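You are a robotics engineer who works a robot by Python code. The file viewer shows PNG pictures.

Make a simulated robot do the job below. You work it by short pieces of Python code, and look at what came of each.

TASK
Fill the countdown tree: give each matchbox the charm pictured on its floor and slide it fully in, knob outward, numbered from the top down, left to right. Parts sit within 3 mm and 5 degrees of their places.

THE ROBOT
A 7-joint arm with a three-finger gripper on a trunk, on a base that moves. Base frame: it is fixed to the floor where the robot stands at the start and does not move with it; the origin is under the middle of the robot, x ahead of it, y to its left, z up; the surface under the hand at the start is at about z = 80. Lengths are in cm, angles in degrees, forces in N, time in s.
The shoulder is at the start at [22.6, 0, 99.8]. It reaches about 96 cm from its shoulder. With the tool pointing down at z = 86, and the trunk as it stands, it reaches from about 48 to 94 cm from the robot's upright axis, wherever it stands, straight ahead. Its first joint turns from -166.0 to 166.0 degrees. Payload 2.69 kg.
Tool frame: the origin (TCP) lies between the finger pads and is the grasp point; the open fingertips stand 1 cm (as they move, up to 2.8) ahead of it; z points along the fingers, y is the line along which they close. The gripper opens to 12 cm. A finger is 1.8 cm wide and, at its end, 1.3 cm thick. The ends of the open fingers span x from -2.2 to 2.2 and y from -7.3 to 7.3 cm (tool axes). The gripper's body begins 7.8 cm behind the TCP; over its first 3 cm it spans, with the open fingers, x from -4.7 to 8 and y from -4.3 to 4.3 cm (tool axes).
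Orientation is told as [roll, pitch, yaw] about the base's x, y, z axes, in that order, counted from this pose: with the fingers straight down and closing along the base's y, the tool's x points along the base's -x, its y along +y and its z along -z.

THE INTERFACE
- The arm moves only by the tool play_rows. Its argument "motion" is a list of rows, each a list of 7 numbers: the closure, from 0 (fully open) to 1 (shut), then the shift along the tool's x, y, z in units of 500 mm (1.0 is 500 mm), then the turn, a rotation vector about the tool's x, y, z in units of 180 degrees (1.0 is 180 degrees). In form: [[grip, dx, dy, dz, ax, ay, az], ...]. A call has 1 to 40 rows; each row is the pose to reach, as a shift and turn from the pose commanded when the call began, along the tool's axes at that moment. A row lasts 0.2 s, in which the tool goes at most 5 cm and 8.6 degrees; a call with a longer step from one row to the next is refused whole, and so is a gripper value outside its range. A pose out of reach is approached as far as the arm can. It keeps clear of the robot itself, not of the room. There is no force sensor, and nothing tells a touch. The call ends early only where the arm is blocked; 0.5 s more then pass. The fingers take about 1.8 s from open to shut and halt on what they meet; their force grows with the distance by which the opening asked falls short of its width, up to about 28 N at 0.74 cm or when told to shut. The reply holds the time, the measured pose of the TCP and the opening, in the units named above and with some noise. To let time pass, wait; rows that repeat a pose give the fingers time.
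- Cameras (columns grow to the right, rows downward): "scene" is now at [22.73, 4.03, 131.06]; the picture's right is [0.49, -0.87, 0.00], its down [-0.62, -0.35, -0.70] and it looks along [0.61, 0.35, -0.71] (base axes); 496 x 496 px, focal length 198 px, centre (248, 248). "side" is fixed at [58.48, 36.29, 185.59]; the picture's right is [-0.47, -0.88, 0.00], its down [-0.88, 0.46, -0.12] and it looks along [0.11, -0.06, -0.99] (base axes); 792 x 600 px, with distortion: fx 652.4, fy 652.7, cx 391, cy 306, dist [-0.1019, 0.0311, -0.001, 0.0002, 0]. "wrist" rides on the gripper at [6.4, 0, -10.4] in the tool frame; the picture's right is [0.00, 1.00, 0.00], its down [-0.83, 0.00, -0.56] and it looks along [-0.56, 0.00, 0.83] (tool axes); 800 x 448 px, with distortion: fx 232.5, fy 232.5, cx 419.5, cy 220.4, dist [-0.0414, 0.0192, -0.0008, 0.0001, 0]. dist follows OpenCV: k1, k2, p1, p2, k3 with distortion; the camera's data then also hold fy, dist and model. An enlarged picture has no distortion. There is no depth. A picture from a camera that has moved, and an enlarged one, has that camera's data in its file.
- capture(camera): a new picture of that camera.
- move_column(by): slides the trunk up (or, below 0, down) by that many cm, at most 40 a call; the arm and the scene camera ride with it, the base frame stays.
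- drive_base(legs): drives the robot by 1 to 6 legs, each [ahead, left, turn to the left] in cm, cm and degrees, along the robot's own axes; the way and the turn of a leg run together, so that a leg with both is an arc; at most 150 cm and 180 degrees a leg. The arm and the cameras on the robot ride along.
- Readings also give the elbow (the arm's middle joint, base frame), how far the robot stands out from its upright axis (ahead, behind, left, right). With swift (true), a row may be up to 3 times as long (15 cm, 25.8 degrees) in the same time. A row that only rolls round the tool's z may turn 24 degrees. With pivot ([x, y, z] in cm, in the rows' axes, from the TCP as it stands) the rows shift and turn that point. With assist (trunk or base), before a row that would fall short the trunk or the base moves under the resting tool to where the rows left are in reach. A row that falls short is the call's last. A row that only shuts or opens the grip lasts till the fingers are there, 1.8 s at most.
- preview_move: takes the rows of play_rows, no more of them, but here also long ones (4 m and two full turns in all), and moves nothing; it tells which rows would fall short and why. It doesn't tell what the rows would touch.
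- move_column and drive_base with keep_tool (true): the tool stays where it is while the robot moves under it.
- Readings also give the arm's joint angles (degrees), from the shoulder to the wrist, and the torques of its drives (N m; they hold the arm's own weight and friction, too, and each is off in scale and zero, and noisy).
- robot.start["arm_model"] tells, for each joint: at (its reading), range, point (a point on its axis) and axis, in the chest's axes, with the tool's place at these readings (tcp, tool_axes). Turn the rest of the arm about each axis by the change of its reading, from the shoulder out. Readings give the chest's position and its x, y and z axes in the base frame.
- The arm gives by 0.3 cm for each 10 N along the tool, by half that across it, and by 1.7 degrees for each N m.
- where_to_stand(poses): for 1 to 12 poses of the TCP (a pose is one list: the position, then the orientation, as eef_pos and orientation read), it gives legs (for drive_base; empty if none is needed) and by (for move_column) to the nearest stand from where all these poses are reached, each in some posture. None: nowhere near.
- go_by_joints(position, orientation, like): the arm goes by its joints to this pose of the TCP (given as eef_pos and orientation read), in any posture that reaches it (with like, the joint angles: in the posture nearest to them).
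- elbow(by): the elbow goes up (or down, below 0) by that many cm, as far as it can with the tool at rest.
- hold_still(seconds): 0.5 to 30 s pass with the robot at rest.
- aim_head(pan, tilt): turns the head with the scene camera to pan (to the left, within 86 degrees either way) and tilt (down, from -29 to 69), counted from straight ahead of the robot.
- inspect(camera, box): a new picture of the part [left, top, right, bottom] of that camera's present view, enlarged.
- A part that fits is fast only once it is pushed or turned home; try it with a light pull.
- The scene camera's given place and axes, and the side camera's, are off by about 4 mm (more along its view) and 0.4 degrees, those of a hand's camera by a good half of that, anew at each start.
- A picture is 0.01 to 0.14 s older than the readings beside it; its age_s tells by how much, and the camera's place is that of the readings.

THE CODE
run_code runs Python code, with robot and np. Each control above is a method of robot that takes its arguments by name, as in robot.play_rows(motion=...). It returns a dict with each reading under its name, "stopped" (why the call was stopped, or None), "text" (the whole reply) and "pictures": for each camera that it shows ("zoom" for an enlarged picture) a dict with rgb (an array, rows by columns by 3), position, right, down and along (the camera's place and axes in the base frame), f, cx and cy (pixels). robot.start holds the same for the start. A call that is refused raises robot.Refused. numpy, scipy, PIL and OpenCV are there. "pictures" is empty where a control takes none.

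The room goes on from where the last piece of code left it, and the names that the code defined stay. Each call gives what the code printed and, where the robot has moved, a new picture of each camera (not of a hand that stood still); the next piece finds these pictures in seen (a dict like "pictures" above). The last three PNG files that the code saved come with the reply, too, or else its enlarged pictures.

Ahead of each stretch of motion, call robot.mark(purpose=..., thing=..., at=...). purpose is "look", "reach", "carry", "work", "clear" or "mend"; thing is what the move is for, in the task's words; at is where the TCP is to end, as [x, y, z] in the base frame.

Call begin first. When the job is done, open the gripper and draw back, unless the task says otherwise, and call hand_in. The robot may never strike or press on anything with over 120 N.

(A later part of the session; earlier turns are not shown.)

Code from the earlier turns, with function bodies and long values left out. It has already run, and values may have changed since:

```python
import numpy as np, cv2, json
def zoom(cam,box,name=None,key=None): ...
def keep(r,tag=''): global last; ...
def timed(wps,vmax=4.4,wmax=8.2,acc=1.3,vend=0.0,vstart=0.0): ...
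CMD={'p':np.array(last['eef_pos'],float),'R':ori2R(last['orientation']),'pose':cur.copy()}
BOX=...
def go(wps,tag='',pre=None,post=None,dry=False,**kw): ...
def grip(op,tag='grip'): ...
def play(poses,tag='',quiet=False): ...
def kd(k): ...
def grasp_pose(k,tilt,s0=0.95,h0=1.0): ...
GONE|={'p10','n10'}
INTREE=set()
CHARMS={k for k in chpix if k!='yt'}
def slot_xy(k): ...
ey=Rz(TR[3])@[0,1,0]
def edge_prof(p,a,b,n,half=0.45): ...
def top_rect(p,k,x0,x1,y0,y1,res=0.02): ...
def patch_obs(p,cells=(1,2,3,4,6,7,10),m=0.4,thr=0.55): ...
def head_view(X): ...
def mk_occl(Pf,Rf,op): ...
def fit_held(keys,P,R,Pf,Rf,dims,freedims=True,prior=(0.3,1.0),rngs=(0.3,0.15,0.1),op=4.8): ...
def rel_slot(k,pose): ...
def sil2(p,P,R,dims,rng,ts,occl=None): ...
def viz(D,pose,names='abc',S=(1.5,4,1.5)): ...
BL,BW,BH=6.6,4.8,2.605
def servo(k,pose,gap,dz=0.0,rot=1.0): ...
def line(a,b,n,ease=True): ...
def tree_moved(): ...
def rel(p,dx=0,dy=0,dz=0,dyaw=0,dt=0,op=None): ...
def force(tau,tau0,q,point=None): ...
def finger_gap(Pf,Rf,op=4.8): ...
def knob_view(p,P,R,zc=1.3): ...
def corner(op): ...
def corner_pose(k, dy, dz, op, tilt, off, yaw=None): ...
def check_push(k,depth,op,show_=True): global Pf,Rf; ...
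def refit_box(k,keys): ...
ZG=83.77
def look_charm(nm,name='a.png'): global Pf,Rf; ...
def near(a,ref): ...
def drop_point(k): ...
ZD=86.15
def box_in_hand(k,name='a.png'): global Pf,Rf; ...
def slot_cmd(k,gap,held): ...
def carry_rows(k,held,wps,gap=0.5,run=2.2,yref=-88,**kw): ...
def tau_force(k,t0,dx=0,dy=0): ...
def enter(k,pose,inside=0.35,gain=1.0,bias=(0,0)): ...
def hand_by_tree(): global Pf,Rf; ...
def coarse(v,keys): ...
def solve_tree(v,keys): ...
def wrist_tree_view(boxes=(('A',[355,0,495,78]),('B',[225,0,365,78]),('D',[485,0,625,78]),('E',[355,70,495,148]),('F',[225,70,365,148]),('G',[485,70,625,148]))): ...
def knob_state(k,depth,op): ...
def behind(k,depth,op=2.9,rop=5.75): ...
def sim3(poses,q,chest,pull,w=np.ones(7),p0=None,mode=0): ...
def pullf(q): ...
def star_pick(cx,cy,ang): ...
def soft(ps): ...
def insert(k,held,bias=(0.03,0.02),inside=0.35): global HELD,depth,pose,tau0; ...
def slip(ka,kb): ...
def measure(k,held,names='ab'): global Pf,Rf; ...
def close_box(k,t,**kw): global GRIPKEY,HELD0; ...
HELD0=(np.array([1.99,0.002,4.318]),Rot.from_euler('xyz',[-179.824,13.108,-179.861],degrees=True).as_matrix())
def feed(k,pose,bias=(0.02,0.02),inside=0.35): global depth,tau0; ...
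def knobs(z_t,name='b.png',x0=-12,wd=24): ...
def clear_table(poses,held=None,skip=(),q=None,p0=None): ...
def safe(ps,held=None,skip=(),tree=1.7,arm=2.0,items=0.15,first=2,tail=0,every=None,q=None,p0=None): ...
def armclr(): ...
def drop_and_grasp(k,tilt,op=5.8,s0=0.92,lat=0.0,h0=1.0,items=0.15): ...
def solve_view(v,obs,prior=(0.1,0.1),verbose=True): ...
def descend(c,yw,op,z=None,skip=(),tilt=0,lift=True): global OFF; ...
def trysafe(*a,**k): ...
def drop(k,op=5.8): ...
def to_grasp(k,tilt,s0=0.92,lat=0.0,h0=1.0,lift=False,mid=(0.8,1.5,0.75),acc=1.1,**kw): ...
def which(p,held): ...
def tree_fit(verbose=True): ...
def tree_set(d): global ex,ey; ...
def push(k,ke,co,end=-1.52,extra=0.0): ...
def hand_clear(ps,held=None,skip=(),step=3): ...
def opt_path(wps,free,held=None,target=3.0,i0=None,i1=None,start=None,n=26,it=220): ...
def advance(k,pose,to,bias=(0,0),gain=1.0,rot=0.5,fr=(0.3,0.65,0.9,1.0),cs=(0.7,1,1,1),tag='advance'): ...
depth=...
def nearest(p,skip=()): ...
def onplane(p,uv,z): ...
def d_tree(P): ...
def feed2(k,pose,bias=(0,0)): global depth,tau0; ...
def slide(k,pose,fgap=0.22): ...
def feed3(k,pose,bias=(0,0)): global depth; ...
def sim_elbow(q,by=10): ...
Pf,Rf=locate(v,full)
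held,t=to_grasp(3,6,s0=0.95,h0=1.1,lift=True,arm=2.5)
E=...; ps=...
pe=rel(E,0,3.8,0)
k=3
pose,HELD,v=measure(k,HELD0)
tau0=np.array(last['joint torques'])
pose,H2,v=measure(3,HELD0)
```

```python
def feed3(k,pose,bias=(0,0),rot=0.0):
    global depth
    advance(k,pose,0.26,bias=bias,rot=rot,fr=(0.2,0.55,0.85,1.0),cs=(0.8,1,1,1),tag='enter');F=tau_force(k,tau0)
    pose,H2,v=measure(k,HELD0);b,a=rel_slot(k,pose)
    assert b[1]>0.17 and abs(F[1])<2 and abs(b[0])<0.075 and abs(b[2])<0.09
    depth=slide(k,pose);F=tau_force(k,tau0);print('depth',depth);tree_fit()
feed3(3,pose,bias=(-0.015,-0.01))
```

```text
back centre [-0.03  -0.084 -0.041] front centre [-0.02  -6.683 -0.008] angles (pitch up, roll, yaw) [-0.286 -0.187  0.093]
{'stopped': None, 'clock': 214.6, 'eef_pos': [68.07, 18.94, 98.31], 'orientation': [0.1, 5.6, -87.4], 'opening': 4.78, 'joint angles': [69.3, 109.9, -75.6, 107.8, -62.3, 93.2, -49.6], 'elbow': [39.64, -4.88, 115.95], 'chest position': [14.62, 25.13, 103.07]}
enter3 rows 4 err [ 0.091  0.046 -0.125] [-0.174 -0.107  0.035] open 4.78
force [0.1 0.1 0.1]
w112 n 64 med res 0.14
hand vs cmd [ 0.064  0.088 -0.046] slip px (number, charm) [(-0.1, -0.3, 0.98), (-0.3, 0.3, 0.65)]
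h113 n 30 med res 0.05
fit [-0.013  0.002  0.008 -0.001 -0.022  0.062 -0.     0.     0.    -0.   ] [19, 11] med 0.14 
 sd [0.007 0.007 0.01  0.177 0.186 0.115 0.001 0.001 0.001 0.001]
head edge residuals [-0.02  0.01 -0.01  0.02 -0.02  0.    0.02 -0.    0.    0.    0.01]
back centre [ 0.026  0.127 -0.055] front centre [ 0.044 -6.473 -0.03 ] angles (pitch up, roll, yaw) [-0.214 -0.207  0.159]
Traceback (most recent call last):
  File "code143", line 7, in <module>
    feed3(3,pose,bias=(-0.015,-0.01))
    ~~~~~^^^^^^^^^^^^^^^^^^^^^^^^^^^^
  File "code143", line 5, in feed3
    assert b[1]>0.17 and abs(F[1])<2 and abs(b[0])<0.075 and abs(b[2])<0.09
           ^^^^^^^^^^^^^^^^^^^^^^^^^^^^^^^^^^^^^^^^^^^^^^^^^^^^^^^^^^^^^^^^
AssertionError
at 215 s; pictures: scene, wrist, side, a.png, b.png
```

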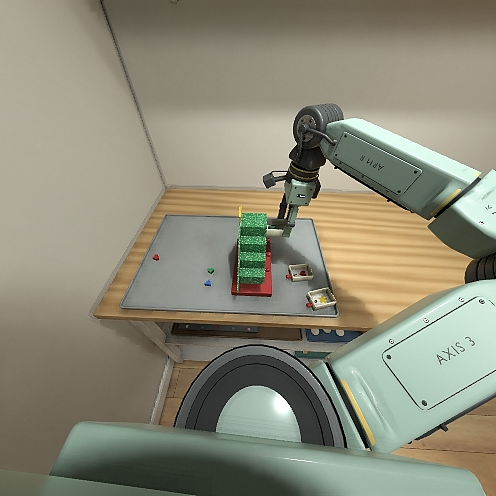

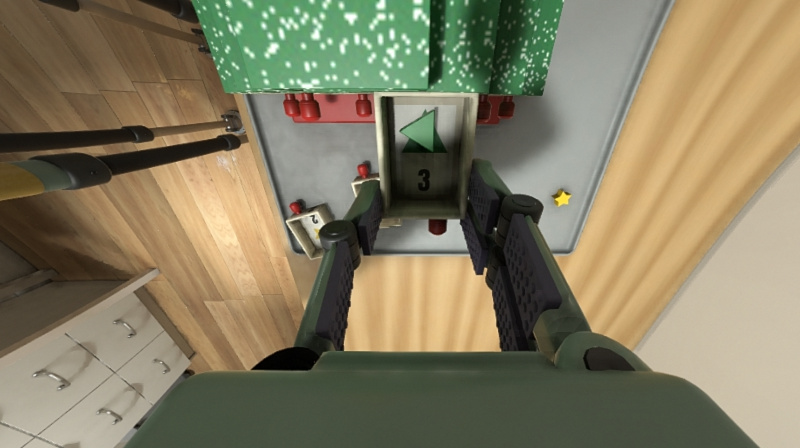

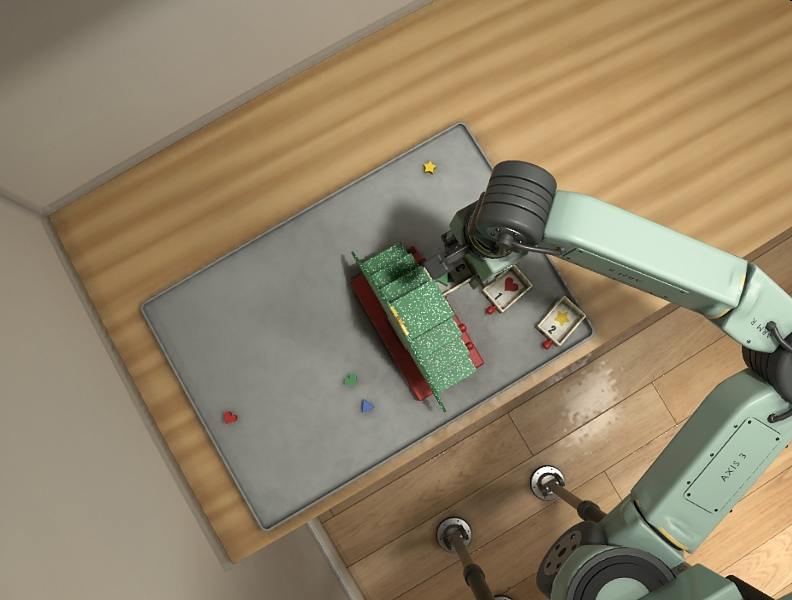

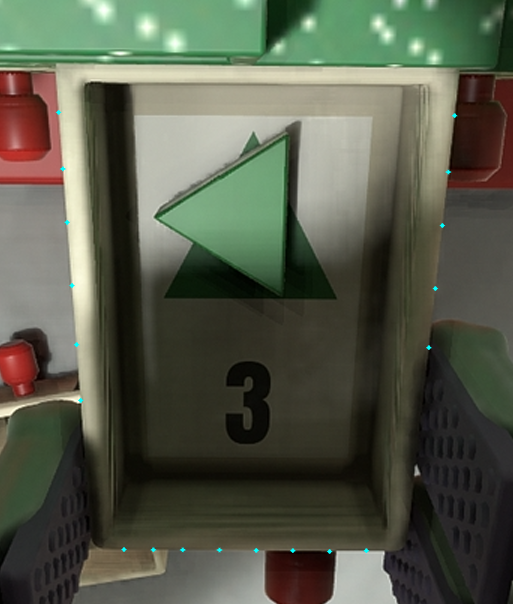

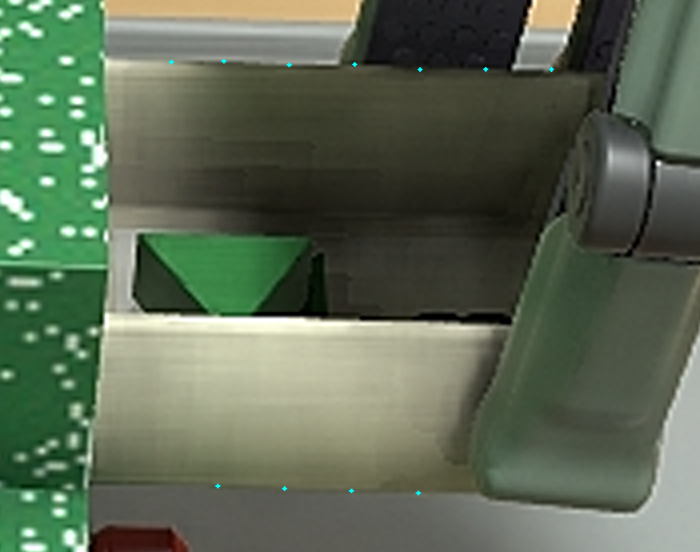

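```python
p0=CMD['pose'].copy()
play([rel(p0,-0.015,0.07,0.03),rel(p0,-0.02,0.2,0.035),rel(p0,-0.02,0.28,0.035)],'enter3b');F=tau_force(3,tau0)
pose,H2,v=measure(3,HELD0);b,a=rel_slot(3,pose)
assert b[1]>0.3 and abs(F[1])<2 and abs(b[0])<0.085 and abs(b[2])<0.1
depth=slide(3,pose);F=tau_force(3,tau0);print('depth',depth);tree_fit()
```

```text
{'stopped': None, 'clock': 215.4, 'eef_pos': [67.99, 19.25, 98.31], 'orientation': [0.1, 5.6, -87.4], 'opening': 4.78, 'joint angles': [69.0, 110.0, -75.6, 108.0, -62.2, 93.1, -49.2], 'elbow': [39.66, -4.72, 116.33], 'chest position': [14.62, 25.13, 103.07]}
enter3b rows 3 err [ 0.041  0.077 -0.16 ] [-0.174 -0.107  0.035] open 4.78
force [-0.1 -0.2  0.9]
w114 n 75 med res 0.15
hand vs cmd [ 0.044  0.101 -0.056] slip px (number, charm) [(-0.1, -0.3, 0.98), (-0.3, 0.3, 0.65)]
h115 n 30 med res 0.05
fit [-0.014  0.002  0.01   0.003 -0.008  0.062 -0.     0.     0.    -0.   ] [17, 12] med 0.18 
 sd [0.008 0.007 0.01  0.178 0.182 0.126 0.001 0.001 0.001 0.001]
head edge residuals [ 0.    0.01 -0.01  0.01 -0.02  0.    0.02 -0.01  0.01  0.    0.01  0.  ]
back centre [-0.013  0.42  -0.028] front centre [ 0.005 -6.179 -0.003] angles (pitch up, roll, yaw) [-0.215 -0.219  0.161]
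back centre [-0.013  0.42  -0.028] front centre [ 0.005 -6.179 -0.003] angles (pitch up, roll, yaw) [-0.215 -0.219  0.161]
{'stopped': None, 'clock': 217.5, 'eef_pos': [67.9, 22.18, 98.46], 'orientation': [0.1, 5.7, -87.8], 'opening': 4.78, 'joint angles': [66.3, 110.7, -75.6, 109.0, -61.5, 91.9, -45.4], 'elbow': [41.28, -4.07, 116.58], 'chest position': [14.63, 25.13, 103.07]}
slide3 rows 5 err [0.04  0.222 0.01 ] [-0.074 -0.103 -0.365] open 4.78
force [-0.9 -0.3 -0.7]
depth 3.1662366729034024
n 22 cells [1, 2, 4, 6, 7, 10] tree moved (x,y,yaw) [0.054 0.084 0.346] med res cm 0.0014
at 217 s; pictures: scene, wrist, side, a.png, b.png
```

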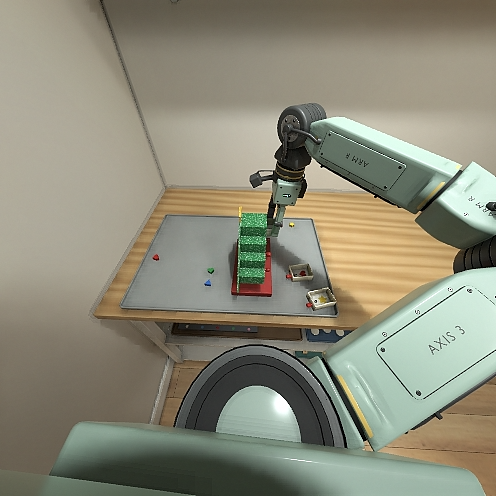

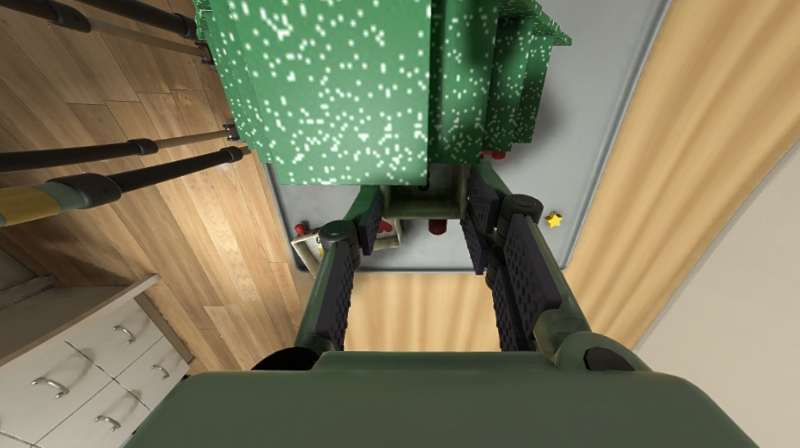

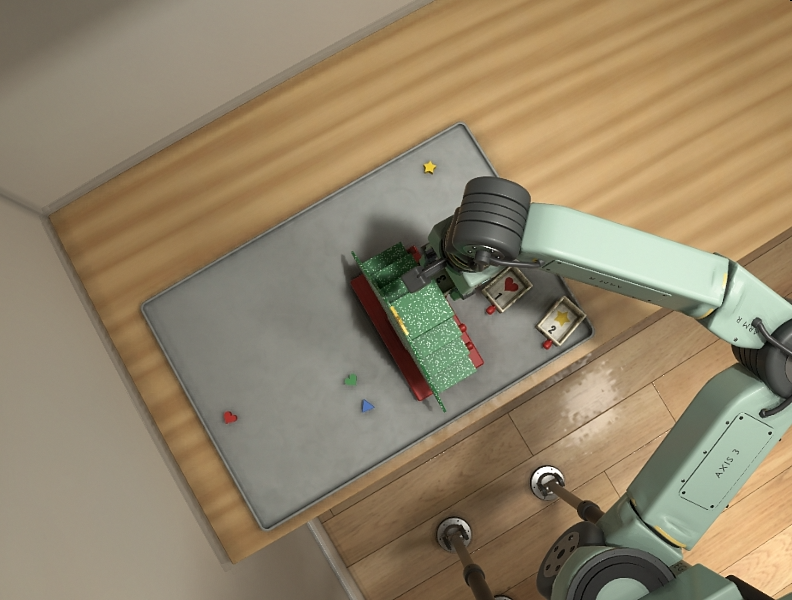

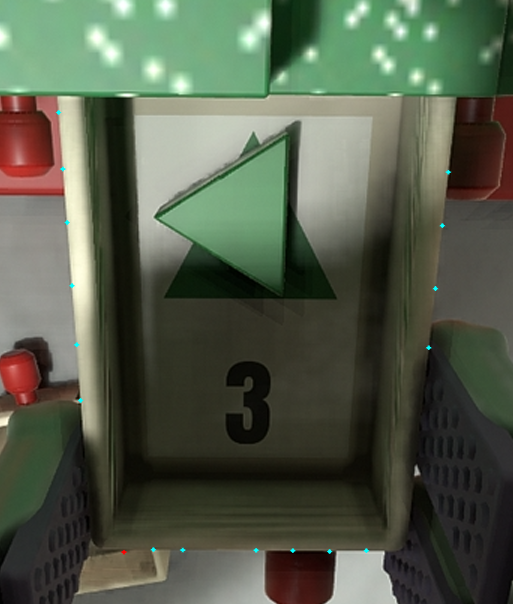

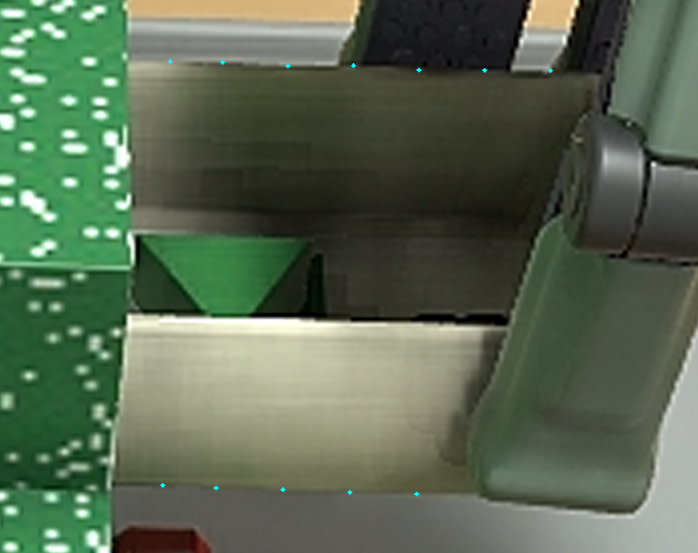

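```python
def behind(k,depth,op=2.9,rop=5.75,tilt=None):
    yk=-(BL-depth)-1.57;p0=CMD['pose'].copy();tilt=p0[4] if tilt is None else tilt;dt=tilt-p0[4]
    pb=corner_pose(k,yk-0.55,-0.62,op,tilt,np.array([0.03,0.17,0.08]),p0[3])
    back=(pb[:3]-p0[:3])@ey;dzb=pb[2]-p0[2]
    rows=[rel(p0,op=rop),rel(p0,0.0,back*0.15,0,dt=0.1*dt,op=rop),rel(p0,0.0,back*0.5,dzb*0.3,dt=0.45*dt,op=rop),rel(p0,0.0,back*0.85,dzb*0.7,dt=0.8*dt,op=rop),rel(p0,-0.2,back,dzb,dt=dt,op=rop),rel(pb,0.45,op=4.2),rel(pb,0.1),pb]
    robot.mark(purpose='work',thing='matchbox %d: finger behind its knob'%k,at=[float(x) for x in pb[:3]])
    play(rows,'behind%d'%k);INTREE.add(k);return knob_state(k,depth,op)
ke,co=behind(3,depth+0.05,tilt=12)
```

```text
{'stopped': None, 'clock': 219.6, 'eef_pos': [66.86, 16.36, 97.52], 'orientation': [0.3, 11.9, -87.5], 'opening': 2.88, 'joint angles': [74.7, 104.9, -74.0, 108.5, -61.0, 92.7, -53.9], 'elbow': [37.19, -7.28, 113.39], 'chest position': [14.62, 25.13, 103.07]}
behind3 rows 8 err [0.015 0.062 0.069] [-0.087 -0.298 -0.117] open 2.88
w116 n 45 med res 0.15
hand vs cmd [0.079 0.188 0.111]
h117 n 30 med res 0.11
fit [-0.073  0.046  0.007 -0.025  0.246  0.199 -0.     0.     0.    -0.   ] [20, 15] med 0.31 
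 sd [0.004 0.017 0.017 0.424 0.249 0.115 0.001 0.001 0.001 0.001]
knob end [ 0.964 -4.929 -0.177] corner [ 0.953 -5.481 -0.577]
at 220 s; pictures: scene, wrist, side, a.png
```

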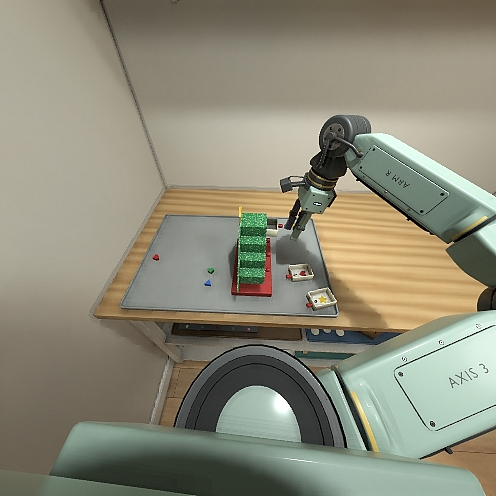

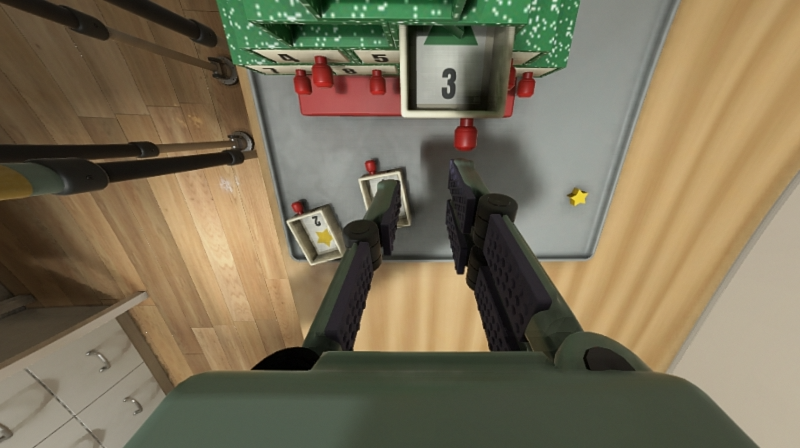

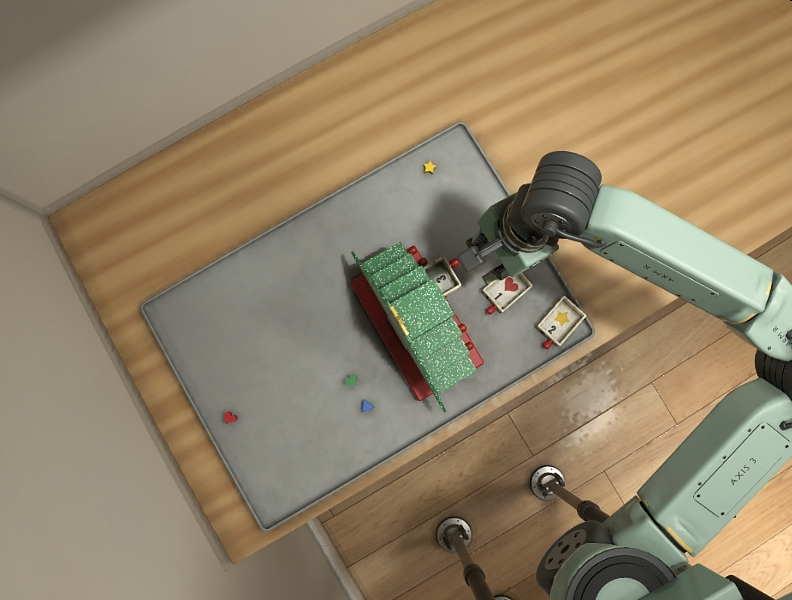

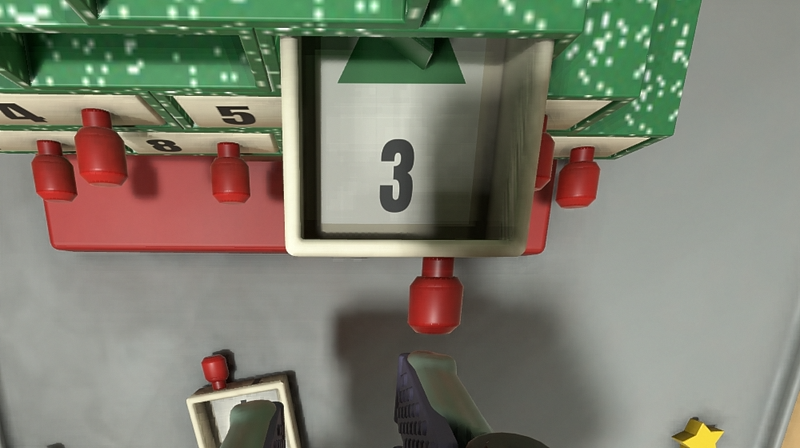

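```python
push(3,ke,co,end=-1.53,extra=0.03)
knobs(slot_xy(3)[1]);zoom('wrist',[300,80,540,214],'c.png');
```

```text
nominal corner [ 0.899 -5.524 -0.64 ]
{'stopped': None, 'clock': 221.5, 'eef_pos': [66.83, 20.33, 97.87], 'orientation': [0.1, 11.9, -87.5], 'opening': 2.88, 'joint angles': [71.2, 106.2, -73.8, 110.5, -60.1, 91.0, -48.4], 'elbow': [39.05, -6.27, 114.15], 'chest position': [14.62, 25.11, 103.07]}
push3 rows 8 err [0.075 0.039 0.161] [-0.096 -0.102 -0.076] open 2.88
force [-1.8 -2.2 -1.2]
w118 n 117 med res 0.12
hand vs cmd [-0.021  0.137  0.145]
corner [ 0.914 -1.541 -0.296]
n 27 cells [1, 2, 3, 4, 6, 7, 10] tree moved (x,y,yaw) [0.055 0.085 0.351] med res cm 0.0013
at 222 s; pictures: scene, wrist, side, b.png, c.png
```

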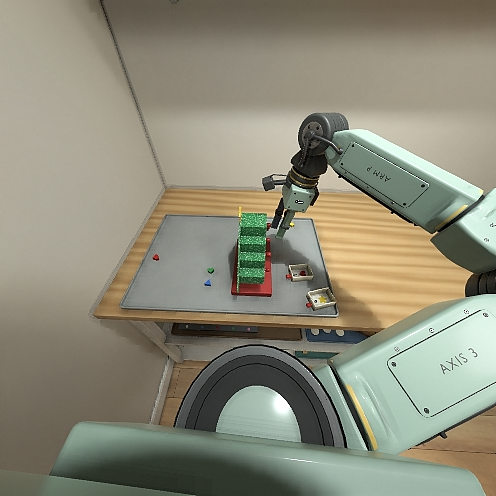

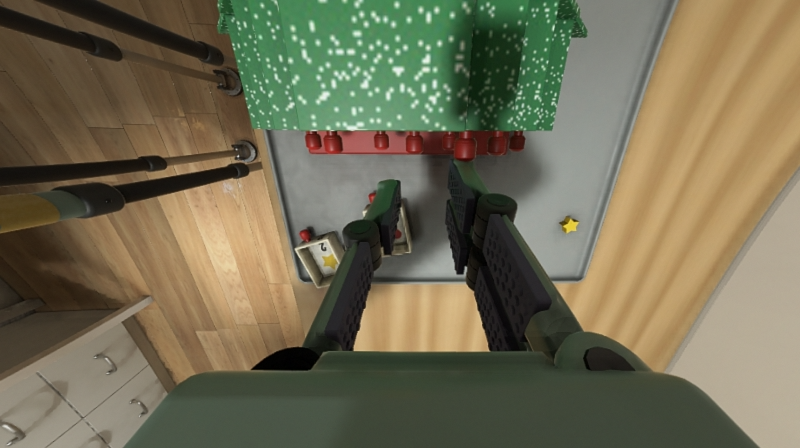

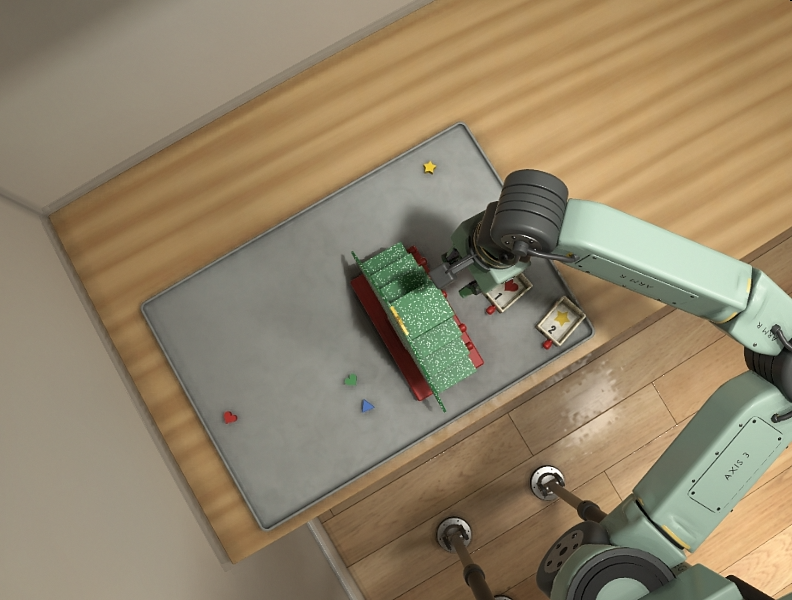

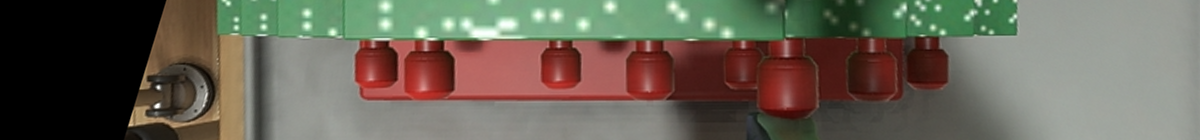

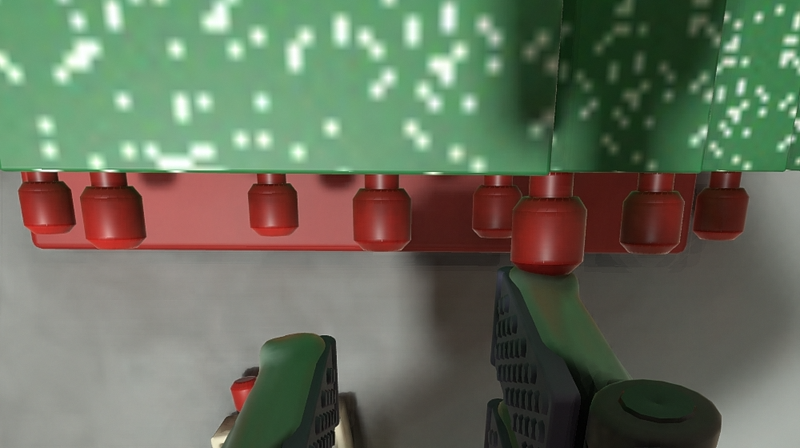

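```python
OFF=np.array([0.08,0.13,0.04]);p0=CMD['pose'].copy();P0=p0[:3]+OFF
c,yw=star_pick(86.57,13.86,-252);print(c,yw)
wps=[[*(P0-2*ey+[0,0,0.5]),p0[3],11,2.9],[74,15,97,-112,7,2.9],[84.5,13.8,92,-150,1,2.9],[c[0],c[1],86.7,yw,0,2.9],[c[0],c[1],ZG,yw,0,2.9]]
ps=soft(go(wps,dry=True,acc=1.2));print(len(ps));Q=trysafe(ps,first=3,tree=2.0,skip=('ys',));print(np.round(ps[:,:5],1))
D=drop_point(2);yk=near(BOX[2][2],-200);print(D,yk)
p1=ps[-1].copy();p1[5]=1.55
W=[p1]+[np.r_[np.array(w[:3])-OFF,w[3:]] for w in [[c[0]-0.4,c[1]-0.1,86.8,yw-2,0,1.55],[78,11.5,90,-186,0,1.55],[63,8,90,-226,0,1.55],[D[0]+1.0,D[1]+0.1,87.7,yk+3,0,1.55],[D[0],D[1],ZD,yk,0,1.55]]]
p2=soft(timed(W,acc=1.2));print(len(p2));Q2=trysafe(p2,skip=('ys',),p0=p1,q=Q[-1])
for tl in (0,6,10):
    G=grasp_pose(2,tl,s0=0.95,h0=1.2);M=G-0.8*kd(2)+[0,0,1.5];p0_=p2[-1].copy();p0_[5]=5.8
    p3=soft(timed([p0_,[*(M-OFF),yk,tl*0.75,5.8],[*(G-OFF),yk,tl,5.8]],acc=1.1));print('tilt',tl,G);trysafe(p3,skip=(2,),p0=p0_,q=Q2[-1])
```

```text
[86.537 13.962] -162
16
tree  -0.0 1.0 2.8 4.5 5.5 5.9 6.3 7.2 7.9 9.2 9.9 9.9 9.9 9.8 9.7 9.7 
items 9.9 9.9 9.9 9.9 9.9 9.9 9.9 9.9 9.9 9.9 9.9 9.9 9.9 9.9 9.9 9.9 
arm   9.9 9.9 9.9 9.9 9.9 9.9 9.9 9.9 9.9 9.9 9.9 9.9 9.9 9.9 9.9 9.9 
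mat 0.46 wall 43.5 q end [ 45. 101. -99.  70. -77.  85.   6.] j7 [-51.   6.] j4max 110
[[  66.8   19.8   97.9  -87.4   11.8]
 [  66.9   18.2   98.2  -87.5   10.9]
 [  68.2   16.6   98.   -91.8    9.5]
 [  70.2   15.7   97.7  -98.9    8.6]
 [  72.4   15.2   97.3 -106.6    7.7]
 [  74.6   14.7   96.8 -114.4    6.6]
 [  76.9   14.4   96.1 -122.1    5.3]
 [  79.2   14.1   95.3 -129.8    3.9]
 [  81.4   13.8   94.3 -137.5    2.7]
 [  83.4   13.7   93.  -145.2    1.6]
 [  85.    13.7   91.2 -153.     0.7]
 [  86.1   13.8   88.6 -160.     0.1]
 [  86.5   13.8   85.9 -162.     0. ]
 [  86.5   13.8   84.3 -162.     0. ]
 [  86.5   13.8   83.9 -162.     0. ]
 [  86.5   13.8   83.7 -162.     0. ]]
[54.684  6.374 80.5  ] -250.4663915917887
16
tree  9.8 9.9 9.9 9.8 9.0 8.5 8.1 8.2 8.8 9.9 9.9 9.9 9.9 9.9 9.9 9.9 
items 9.9 9.9 9.9 9.9 9.9 8.2 5.6 4.2 4.1 4.1 3.8 3.0 2.0 0.8 0.4 0.3 
arm   9.9 9.9 9.9 9.9 9.9 9.9 9.9 9.9 9.9 9.9 9.9 9.9 9.9 9.9 9.9 9.9 
mat 0.78 wall 52.1 q end [100. 107. -86. 132. -75.  82. 102.] j7 [  6. 102.] j4max 132
tilt 0 [53.497  9.719 84.439]
tree  9.9 9.9 9.9 9.1 9.0 9.0 
items 2.9 2.9 3.0 3.1 3.2 3.2 
arm   9.9 9.9 9.9 9.9 9.9 9.9 
mat 1.30 wall 56.0 q end [ 98. 107. -87. 137. -77.  80. 108.] j7 [102. 108.] j4max 137
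tilt 6 [53.401  9.989 84.424]
tree  9.9 9.9 9.0 8.2 8.0 8.0 
items 2.9 2.9 3.0 3.1 3.2 3.2 
arm   9.9 9.9 9.9 9.9 9.9 9.9 
mat 1.07 wall 54.2 q end [ 97. 107. -87. 140. -82.  81. 114.] j7 [103. 114.] j4max 140
tilt 10 [53.338 10.168 84.397]
tree  9.9 9.9 8.8 7.6 7.4 7.3 
items 2.9 2.9 3.0 3.1 3.2 3.2 
arm   9.9 9.9 9.9 9.9 9.9 9.9 
mat 0.91 wall 52.8 q end [ 95. 107. -87. 143. -86.  83. 118.] j7 [103. 118.] j4max 143
at 222 s; pictures: none, as the robot has not moved
```

```python
robot.mark(purpose='reach',thing='yellow star charm',at=[float(c[0]),float(c[1]),ZG])
play(ps,'to ys');look_charm('ys');print(Pf-CMD['p'],Rf.T@(np.r_[c,81.09]-Pf))
```

```text
{'stopped': None, 'clock': 225.0, 'eef_pos': [86.64, 14.19, 83.7], 'orientation': [-0.2, 0.1, -161.8], 'opening': 2.88, 'joint angles': [44.6, 101.0, -99.6, 69.8, -76.2, 84.8, 5.6], 'elbow': [52.15, 2.7, 109.45], 'chest position': [14.62, 25.07, 103.29]}
to ys rows 16 err [ 0.183  0.358 -0.03 ] [ 0.221 -0.033  0.2  ] open 2.88
w119 ['ys'] rms 0.67 
  hand [86.523 14.231 83.767] [  -0.491    0.415 -161.821] vs given [-0.093  0.091  0.027] vs cmd [0.066 0.399 0.037] [ 0.596 -0.243  0.18 ]
charm centre in tool axes [-0.07   0.405  2.675] tip z 80.95221670963315
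[0.066 0.399 0.037] [-0.09   0.283  2.674]
at 225 s; pictures: scene, wrist, side, a.png
```

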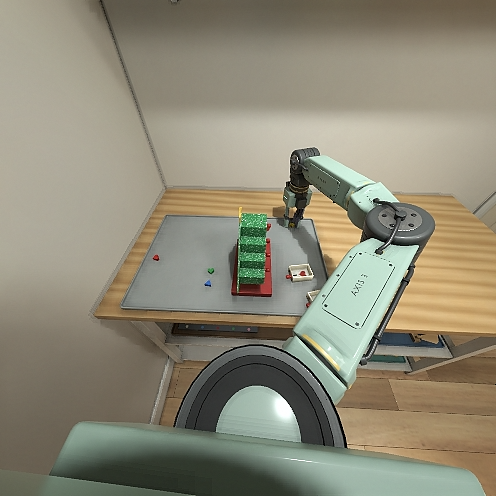

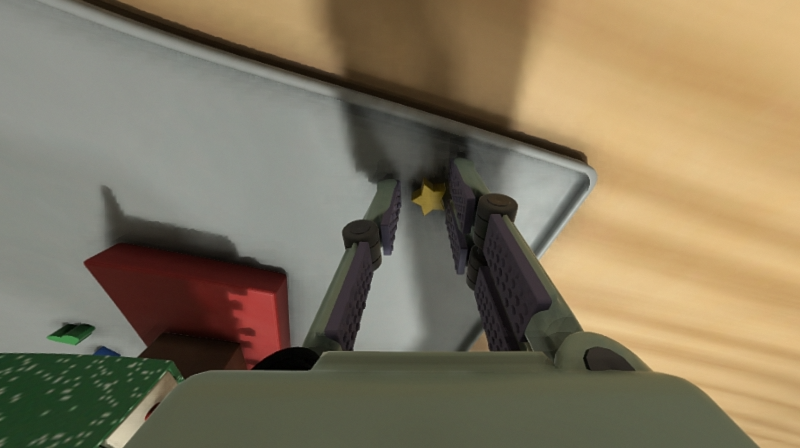

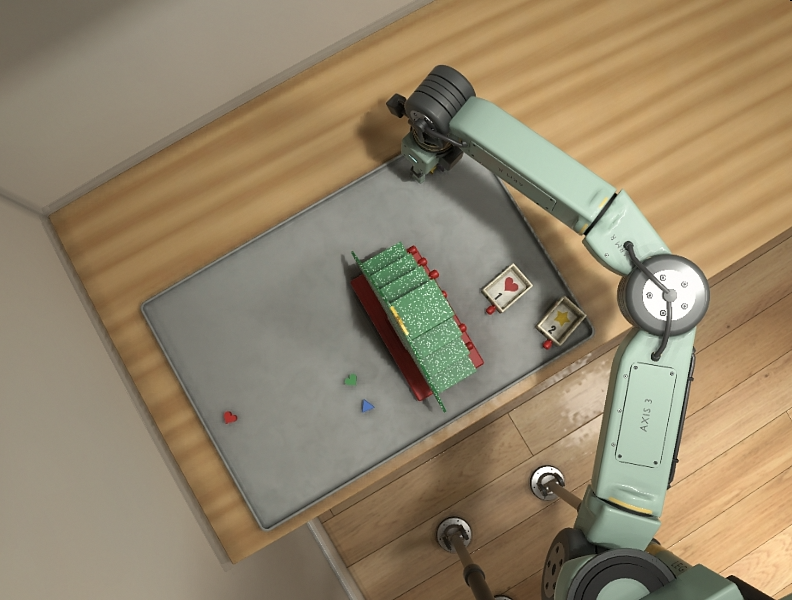

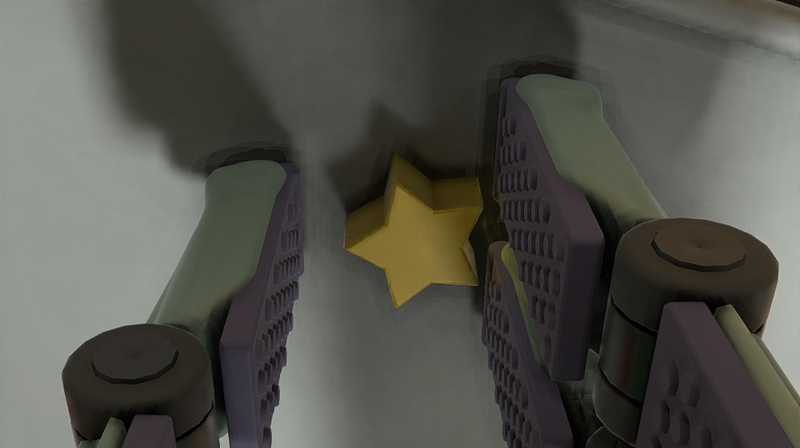

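```python
grip(1.55);GONE.add('ys');CHARMS.discard('ys');assert 1.9<last['opening']<2.25
OFF=np.array([0.08,0.14,0.04]);P0=CMD['pose'][:3]+OFF
ps=soft(go([[P0[0]-0.4,P0[1]-0.1,86.8,yw-2,0,1.55],[78,11.5,90,-186,0,1.55],[63,8,90,-226,0,1.55],[D[0]+1.0,D[1]+0.1,87.7,yk+3,0,1.55],[D[0],D[1],ZD,yk,0,1.55]],dry=True,acc=1.2))
safe(ps)
robot.mark(purpose='carry',thing='yellow star charm to matchbox 2',at=[float(D[0]),float(D[1]),ZD])
play(ps,'carry ys');zoom('wrist',[330,110,510,270],'a.png');
```

```text
{'stopped': None, 'clock': 226.1, 'eef_pos': [86.64, 14.2, 83.69], 'orientation': [-0.2, 0.1, -161.8], 'opening': 2.05, 'joint angles': [44.6, 101.0, -99.6, 69.8, -76.2, 84.8, 5.6], 'elbow': [52.15, 2.7, 109.45], 'chest position': [14.62, 25.07, 103.29]}
grip rows 1 err [ 0.183  0.368 -0.04 ] [ 0.221 -0.033  0.2  ] open 2.05
tree  9.7 9.9 9.9 9.8 9.0 8.5 8.1 8.2 8.8 9.9 9.9 9.9 9.9 9.9 9.9 9.9 
items 9.9 9.9 9.9 9.9 9.9 8.2 5.6 4.2 4.1 4.1 3.8 3.0 2.0 0.8 0.4 0.3 
arm   9.9 9.9 9.9 9.9 9.9 9.9 9.9 9.9 9.9 9.9 9.9 9.9 9.9 9.9 9.9 9.9 
mat 0.78 wall 52.1 q end [100. 107. -86. 132. -75.  82. 102.] j7 [  6. 102.] j4max 132
{'stopped': None, 'clock': 229.6, 'eef_pos': [54.69, 6.3, 86.09], 'orientation': [0.1, 0.0, 109.6], 'opening': 2.05, 'joint angles': [99.4, 107.0, -86.1, 131.4, -74.6, 81.9, 102.0], 'elbow': [22.48, -9.1, 114.02], 'chest position': [14.67, 25.11, 103.22]}
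carry ys rows 16 err [ 0.086  0.066 -0.02 ] [-0.033  0.094  0.066] open 2.05
at 230 s; pictures: scene, wrist, side, a.png
```

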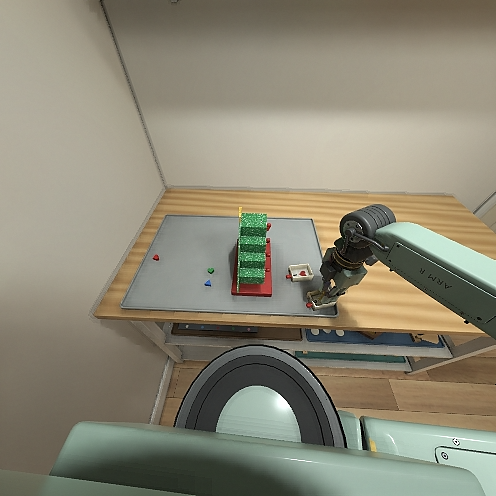

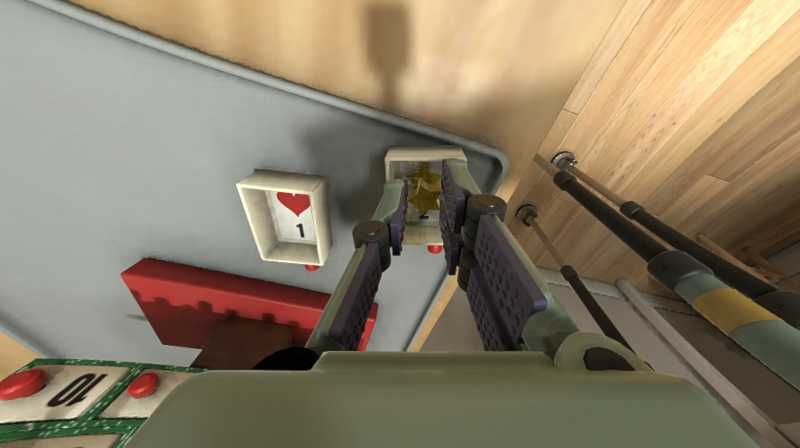

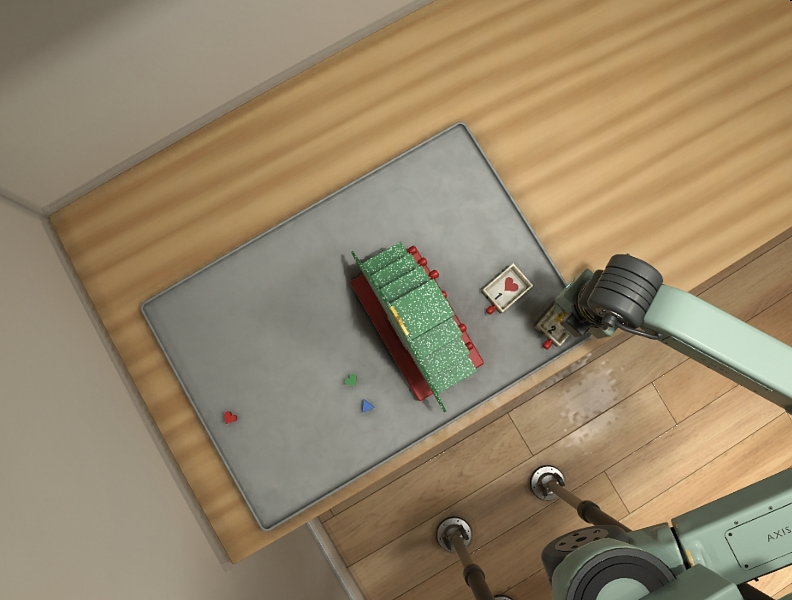

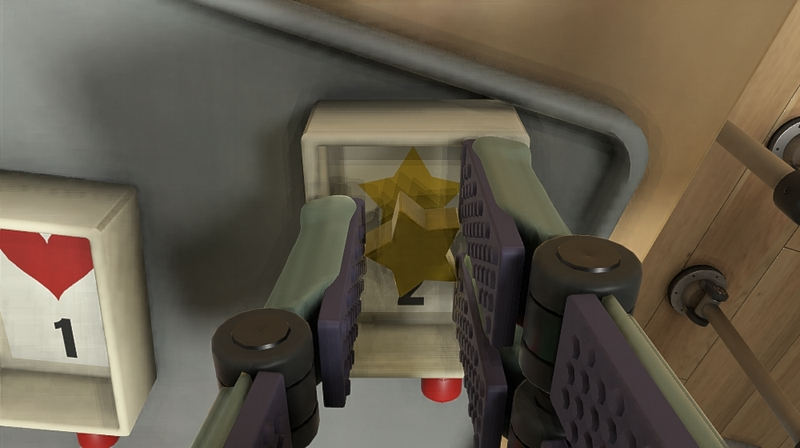

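```python
held,t=drop_and_grasp(2,6,op=5.8,s0=0.97,h0=1.2)
```

```text
tree  9.9 9.9 9.1 8.2 8.0 8.0 
items 2.9 2.9 3.0 3.1 3.2 3.2 
arm   9.9 9.9 9.9 9.9 9.9 9.9 
mat 1.07 wall 54.2 q end [ 97. 107. -87. 140. -82.  81. 114.] j7 [103. 114.] j4max 140
{'stopped': None, 'clock': 230.6, 'eef_pos': [54.7, 6.3, 86.09], 'orientation': [-0.3, 0.2, 109.7], 'opening': 5.79, 'joint angles': [99.8, 106.8, -85.9, 131.7, -74.9, 81.6, 101.9], 'elbow': [22.37, -9.22, 113.77], 'chest position': [14.67, 25.11, 103.22]}
release rows 1 err [ 0.096  0.066 -0.02 ] [-0.088 -0.35   0.167] open 5.79
{'stopped': None, 'clock': 232.1, 'eef_pos': [53.5, 9.86, 84.3], 'orientation': [-0.1, 5.9, 109.4], 'opening': 5.84, 'joint angles': [96.7, 109.6, -87.7, 140.2, -81.1, 78.8, 113.8], 'elbow': [24.51, -8.86, 115.61], 'chest position': [14.67, 25.11, 103.22]}
to box2 rows 6 err [ 0.172  0.03  -0.084] [ 0.127 -0.06  -0.123] open 5.84
arm clearance 12.2
w120 ['n2', 'n1'] rms 0.35 
  hand [53.415 10.01  84.504] [ -0.354   6.3   109.68 ] vs given [-0.001  0.023  0.071] vs cmd [0.087 0.179 0.12 ] [-0.165 -0.433  0.184]
fit [-0.022 -0.014 -0.033  0.077  0.029  0.247 -0.     0.    -0.    -0.   ] [32] med 0.14 
 sd [0.007 0.008 0.01  0.219 0.167 0.079 0.001 0.001 0.001 0.001]
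s0 0.93 lateral -0.03 h0 1.32 held [2.214 0.039 4.306] [-179.578    6.271  179.938]
at 232 s; pictures: scene, wrist, side, a.png
```

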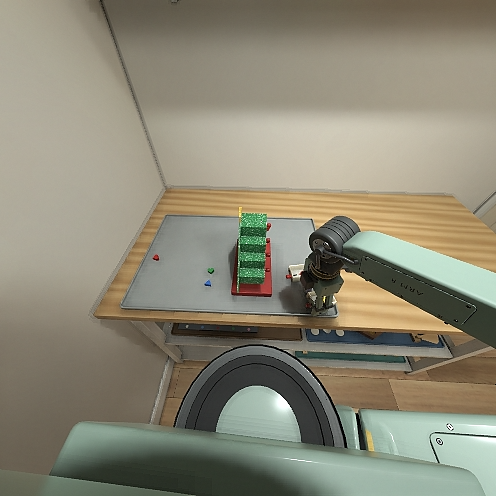

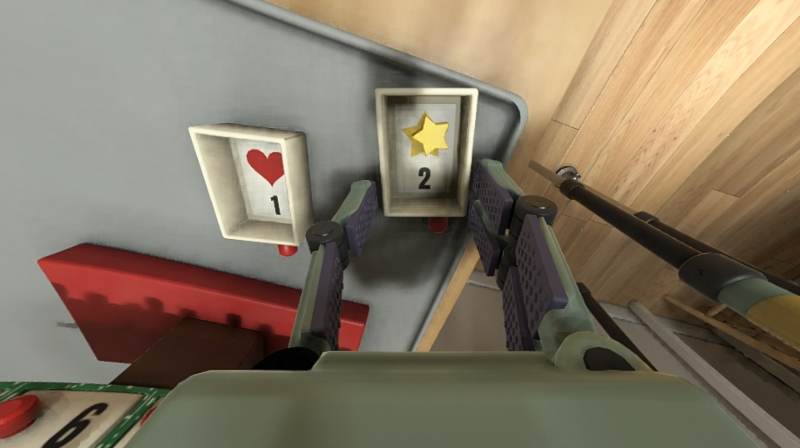

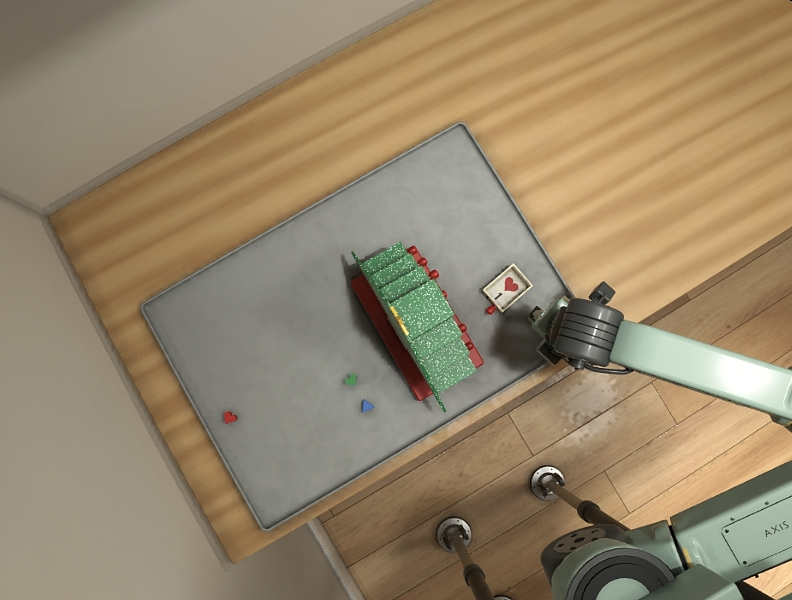

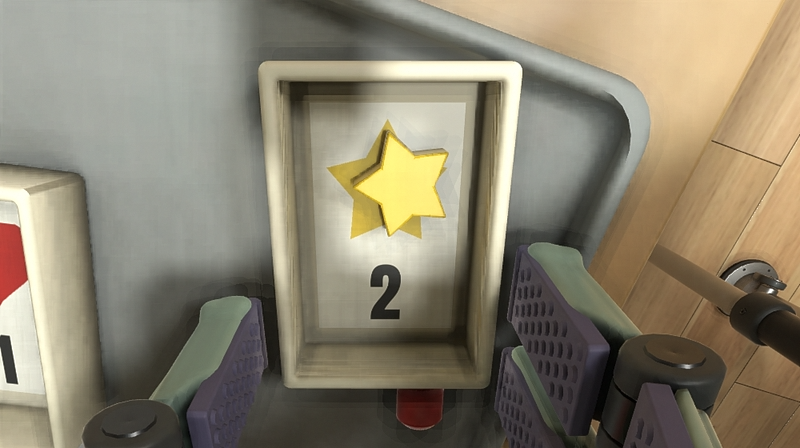

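```python
HELD=close_box(2,t,s0=0.95,h0=1.3)
OFF=np.array([0.07,0.15,0.04]);OFFT=np.array([0.04,0.15,0.02]);E=slot_cmd(2,0.5,HELD);print(E)
for wps in ([[53.6,10,88.3,-243,6],[56,10.5,93.5,-198,6],[60.3,12,97.7,-135,6]],):
    ps,E=carry_rows(2,HELD,wps);print(len(ps));Q=trysafe(ps,HELD,tail=5,tree=2.3,skip=(2,));print(np.round(ps[:,:5],1))
pe=rel(E,0,3.7,0);print(which(pe,HELD))
```

```text
{'stopped': None, 'clock': 233.1, 'eef_pos': [53.25, 9.86, 84.5], 'orientation': [0.2, 6.0, 109.6], 'opening': 4.79, 'joint angles': [96.6, 109.7, -87.6, 140.1, -80.8, 78.9, 113.7], 'elbow': [24.51, -8.86, 115.61], 'chest position': [14.66, 25.11, 103.23]}
grip box2 rows 1 err [-0.078  0.03   0.116] [-0.067  0.187  0.045] open 4.79
w121 ['n1'] rms 0.24 
  hand [53.414 10.017 84.53 ] [ -0.202   6.175 109.6  ] vs given [-0.031  0.043  0.015] vs cmd [0.086 0.187 0.146] [-0.098 -0.248  0.088]
fit [-0.013 -0.04  -0.037 -0.006  0.04   0.225 -0.     0.    -0.    -0.   ] [27] med 0.04 
 sd [0.007 0.008 0.01  0.181 0.168 0.102 0.001 0.001 0.001 0.001]
s0 0.92 lateral -0.00 h0 1.35 held [ 2.218 -0.001  4.331] [-179.82     6.136  179.862]
[ 62.507  17.937  98.663 -87.75    6.036   4.5  ]
28
tree  8.0 8.3 8.7 9.1 9.0 8.9 8.7 8.5 8.3 8.3 8.2 8.0 7.7 6.9 6.1 5.4 4.7 4.2 3.9 3.7 3.5 3.3 2.7 1.6 1.4 1.3 0.8 0.5 
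items 3.6 3.6 3.9 3.9 4.0 4.4 4.9 5.6 6.2 6.9 7.5 8.2 8.8 9.3 9.8 9.9 9.9 9.9 9.9 9.9 9.9 9.9 9.9 9.9 9.9 9.9 9.9 9.9 
arm   9.9 9.9 9.9 9.9 9.9 9.9 9.9 9.9 9.9 9.9 9.9 9.9 9.9 9.9 9.9 9.9 9.9 9.9 9.9 9.9 9.9 9.9 9.9 9.9 9.9 9.9 9.9 9.9 
mat 0.09 wall 44.5 q end [ 76. 104. -68. 117. -63.  98. -45.] j7 [-50. 113.] j4max 140
[[  53.3    9.8   84.9 -249.6    6. ]
 [  53.4    9.8   86.5 -247.1    6. ]
 [  53.6    9.9   88.5 -242.1    6. ]
 [  53.8    9.9   89.8 -235.1    6. ]
 [  54.2   10.    90.9 -227.1    6. ]
 [  54.7   10.1   91.8 -219.1    6. ]
 [  55.1   10.2   92.4 -211.2    6. ]
 [  55.6   10.3   93.  -203.2    6. ]
 [  56.1   10.4   93.7 -195.2    6. ]
 [  56.6   10.5   94.4 -187.3    6. ]
 [  57.2   10.7   95.  -179.3    6. ]
 [  57.7   10.8   95.6 -171.4    6. ]
 [  58.3   11.    96.2 -163.4    6. ]
 [  58.9   11.2   96.7 -155.4    6. ]
 [  59.4   11.4   97.1 -147.5    6. ]
 [  60.    11.7   97.5 -139.5    6. ]
 [  60.4   12.    97.8 -131.6    6. ]
 [  60.9   12.2   98.  -123.6    6. ]
 [  61.3   12.3   98.2 -115.6    6. ]
 [  61.7   12.6   98.3 -107.7    6. ]
 [  62.1   12.9   98.5  -99.7    6. ]
 [  62.4   13.4   98.6  -92.9    6. ]
 [  62.6   14.3   98.7  -88.1    6. ]
 [  62.6   15.7   98.7  -87.7    6. ]
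 [  62.6   16.5   98.7  -87.7    6. ]
 [  62.5   17.1   98.7  -87.7    6. ]
 [  62.5   17.6   98.7  -87.7    6. ]
 [  62.5   17.9   98.7  -87.7    6. ]]
{'body': (3.8, [9.4, 1.5, -9.1], [-1.2, 5.6, 21.1]), 'fing': (0.28, [2.2, 3.7, 2.7], [1.0, -0.3, 8.5]), 'box': (-1.41, [4.4, 2.4, 3.5], [-0.3, 2.0, 8.0])}
at 233 s; pictures: scene, wrist, side, a.png
```

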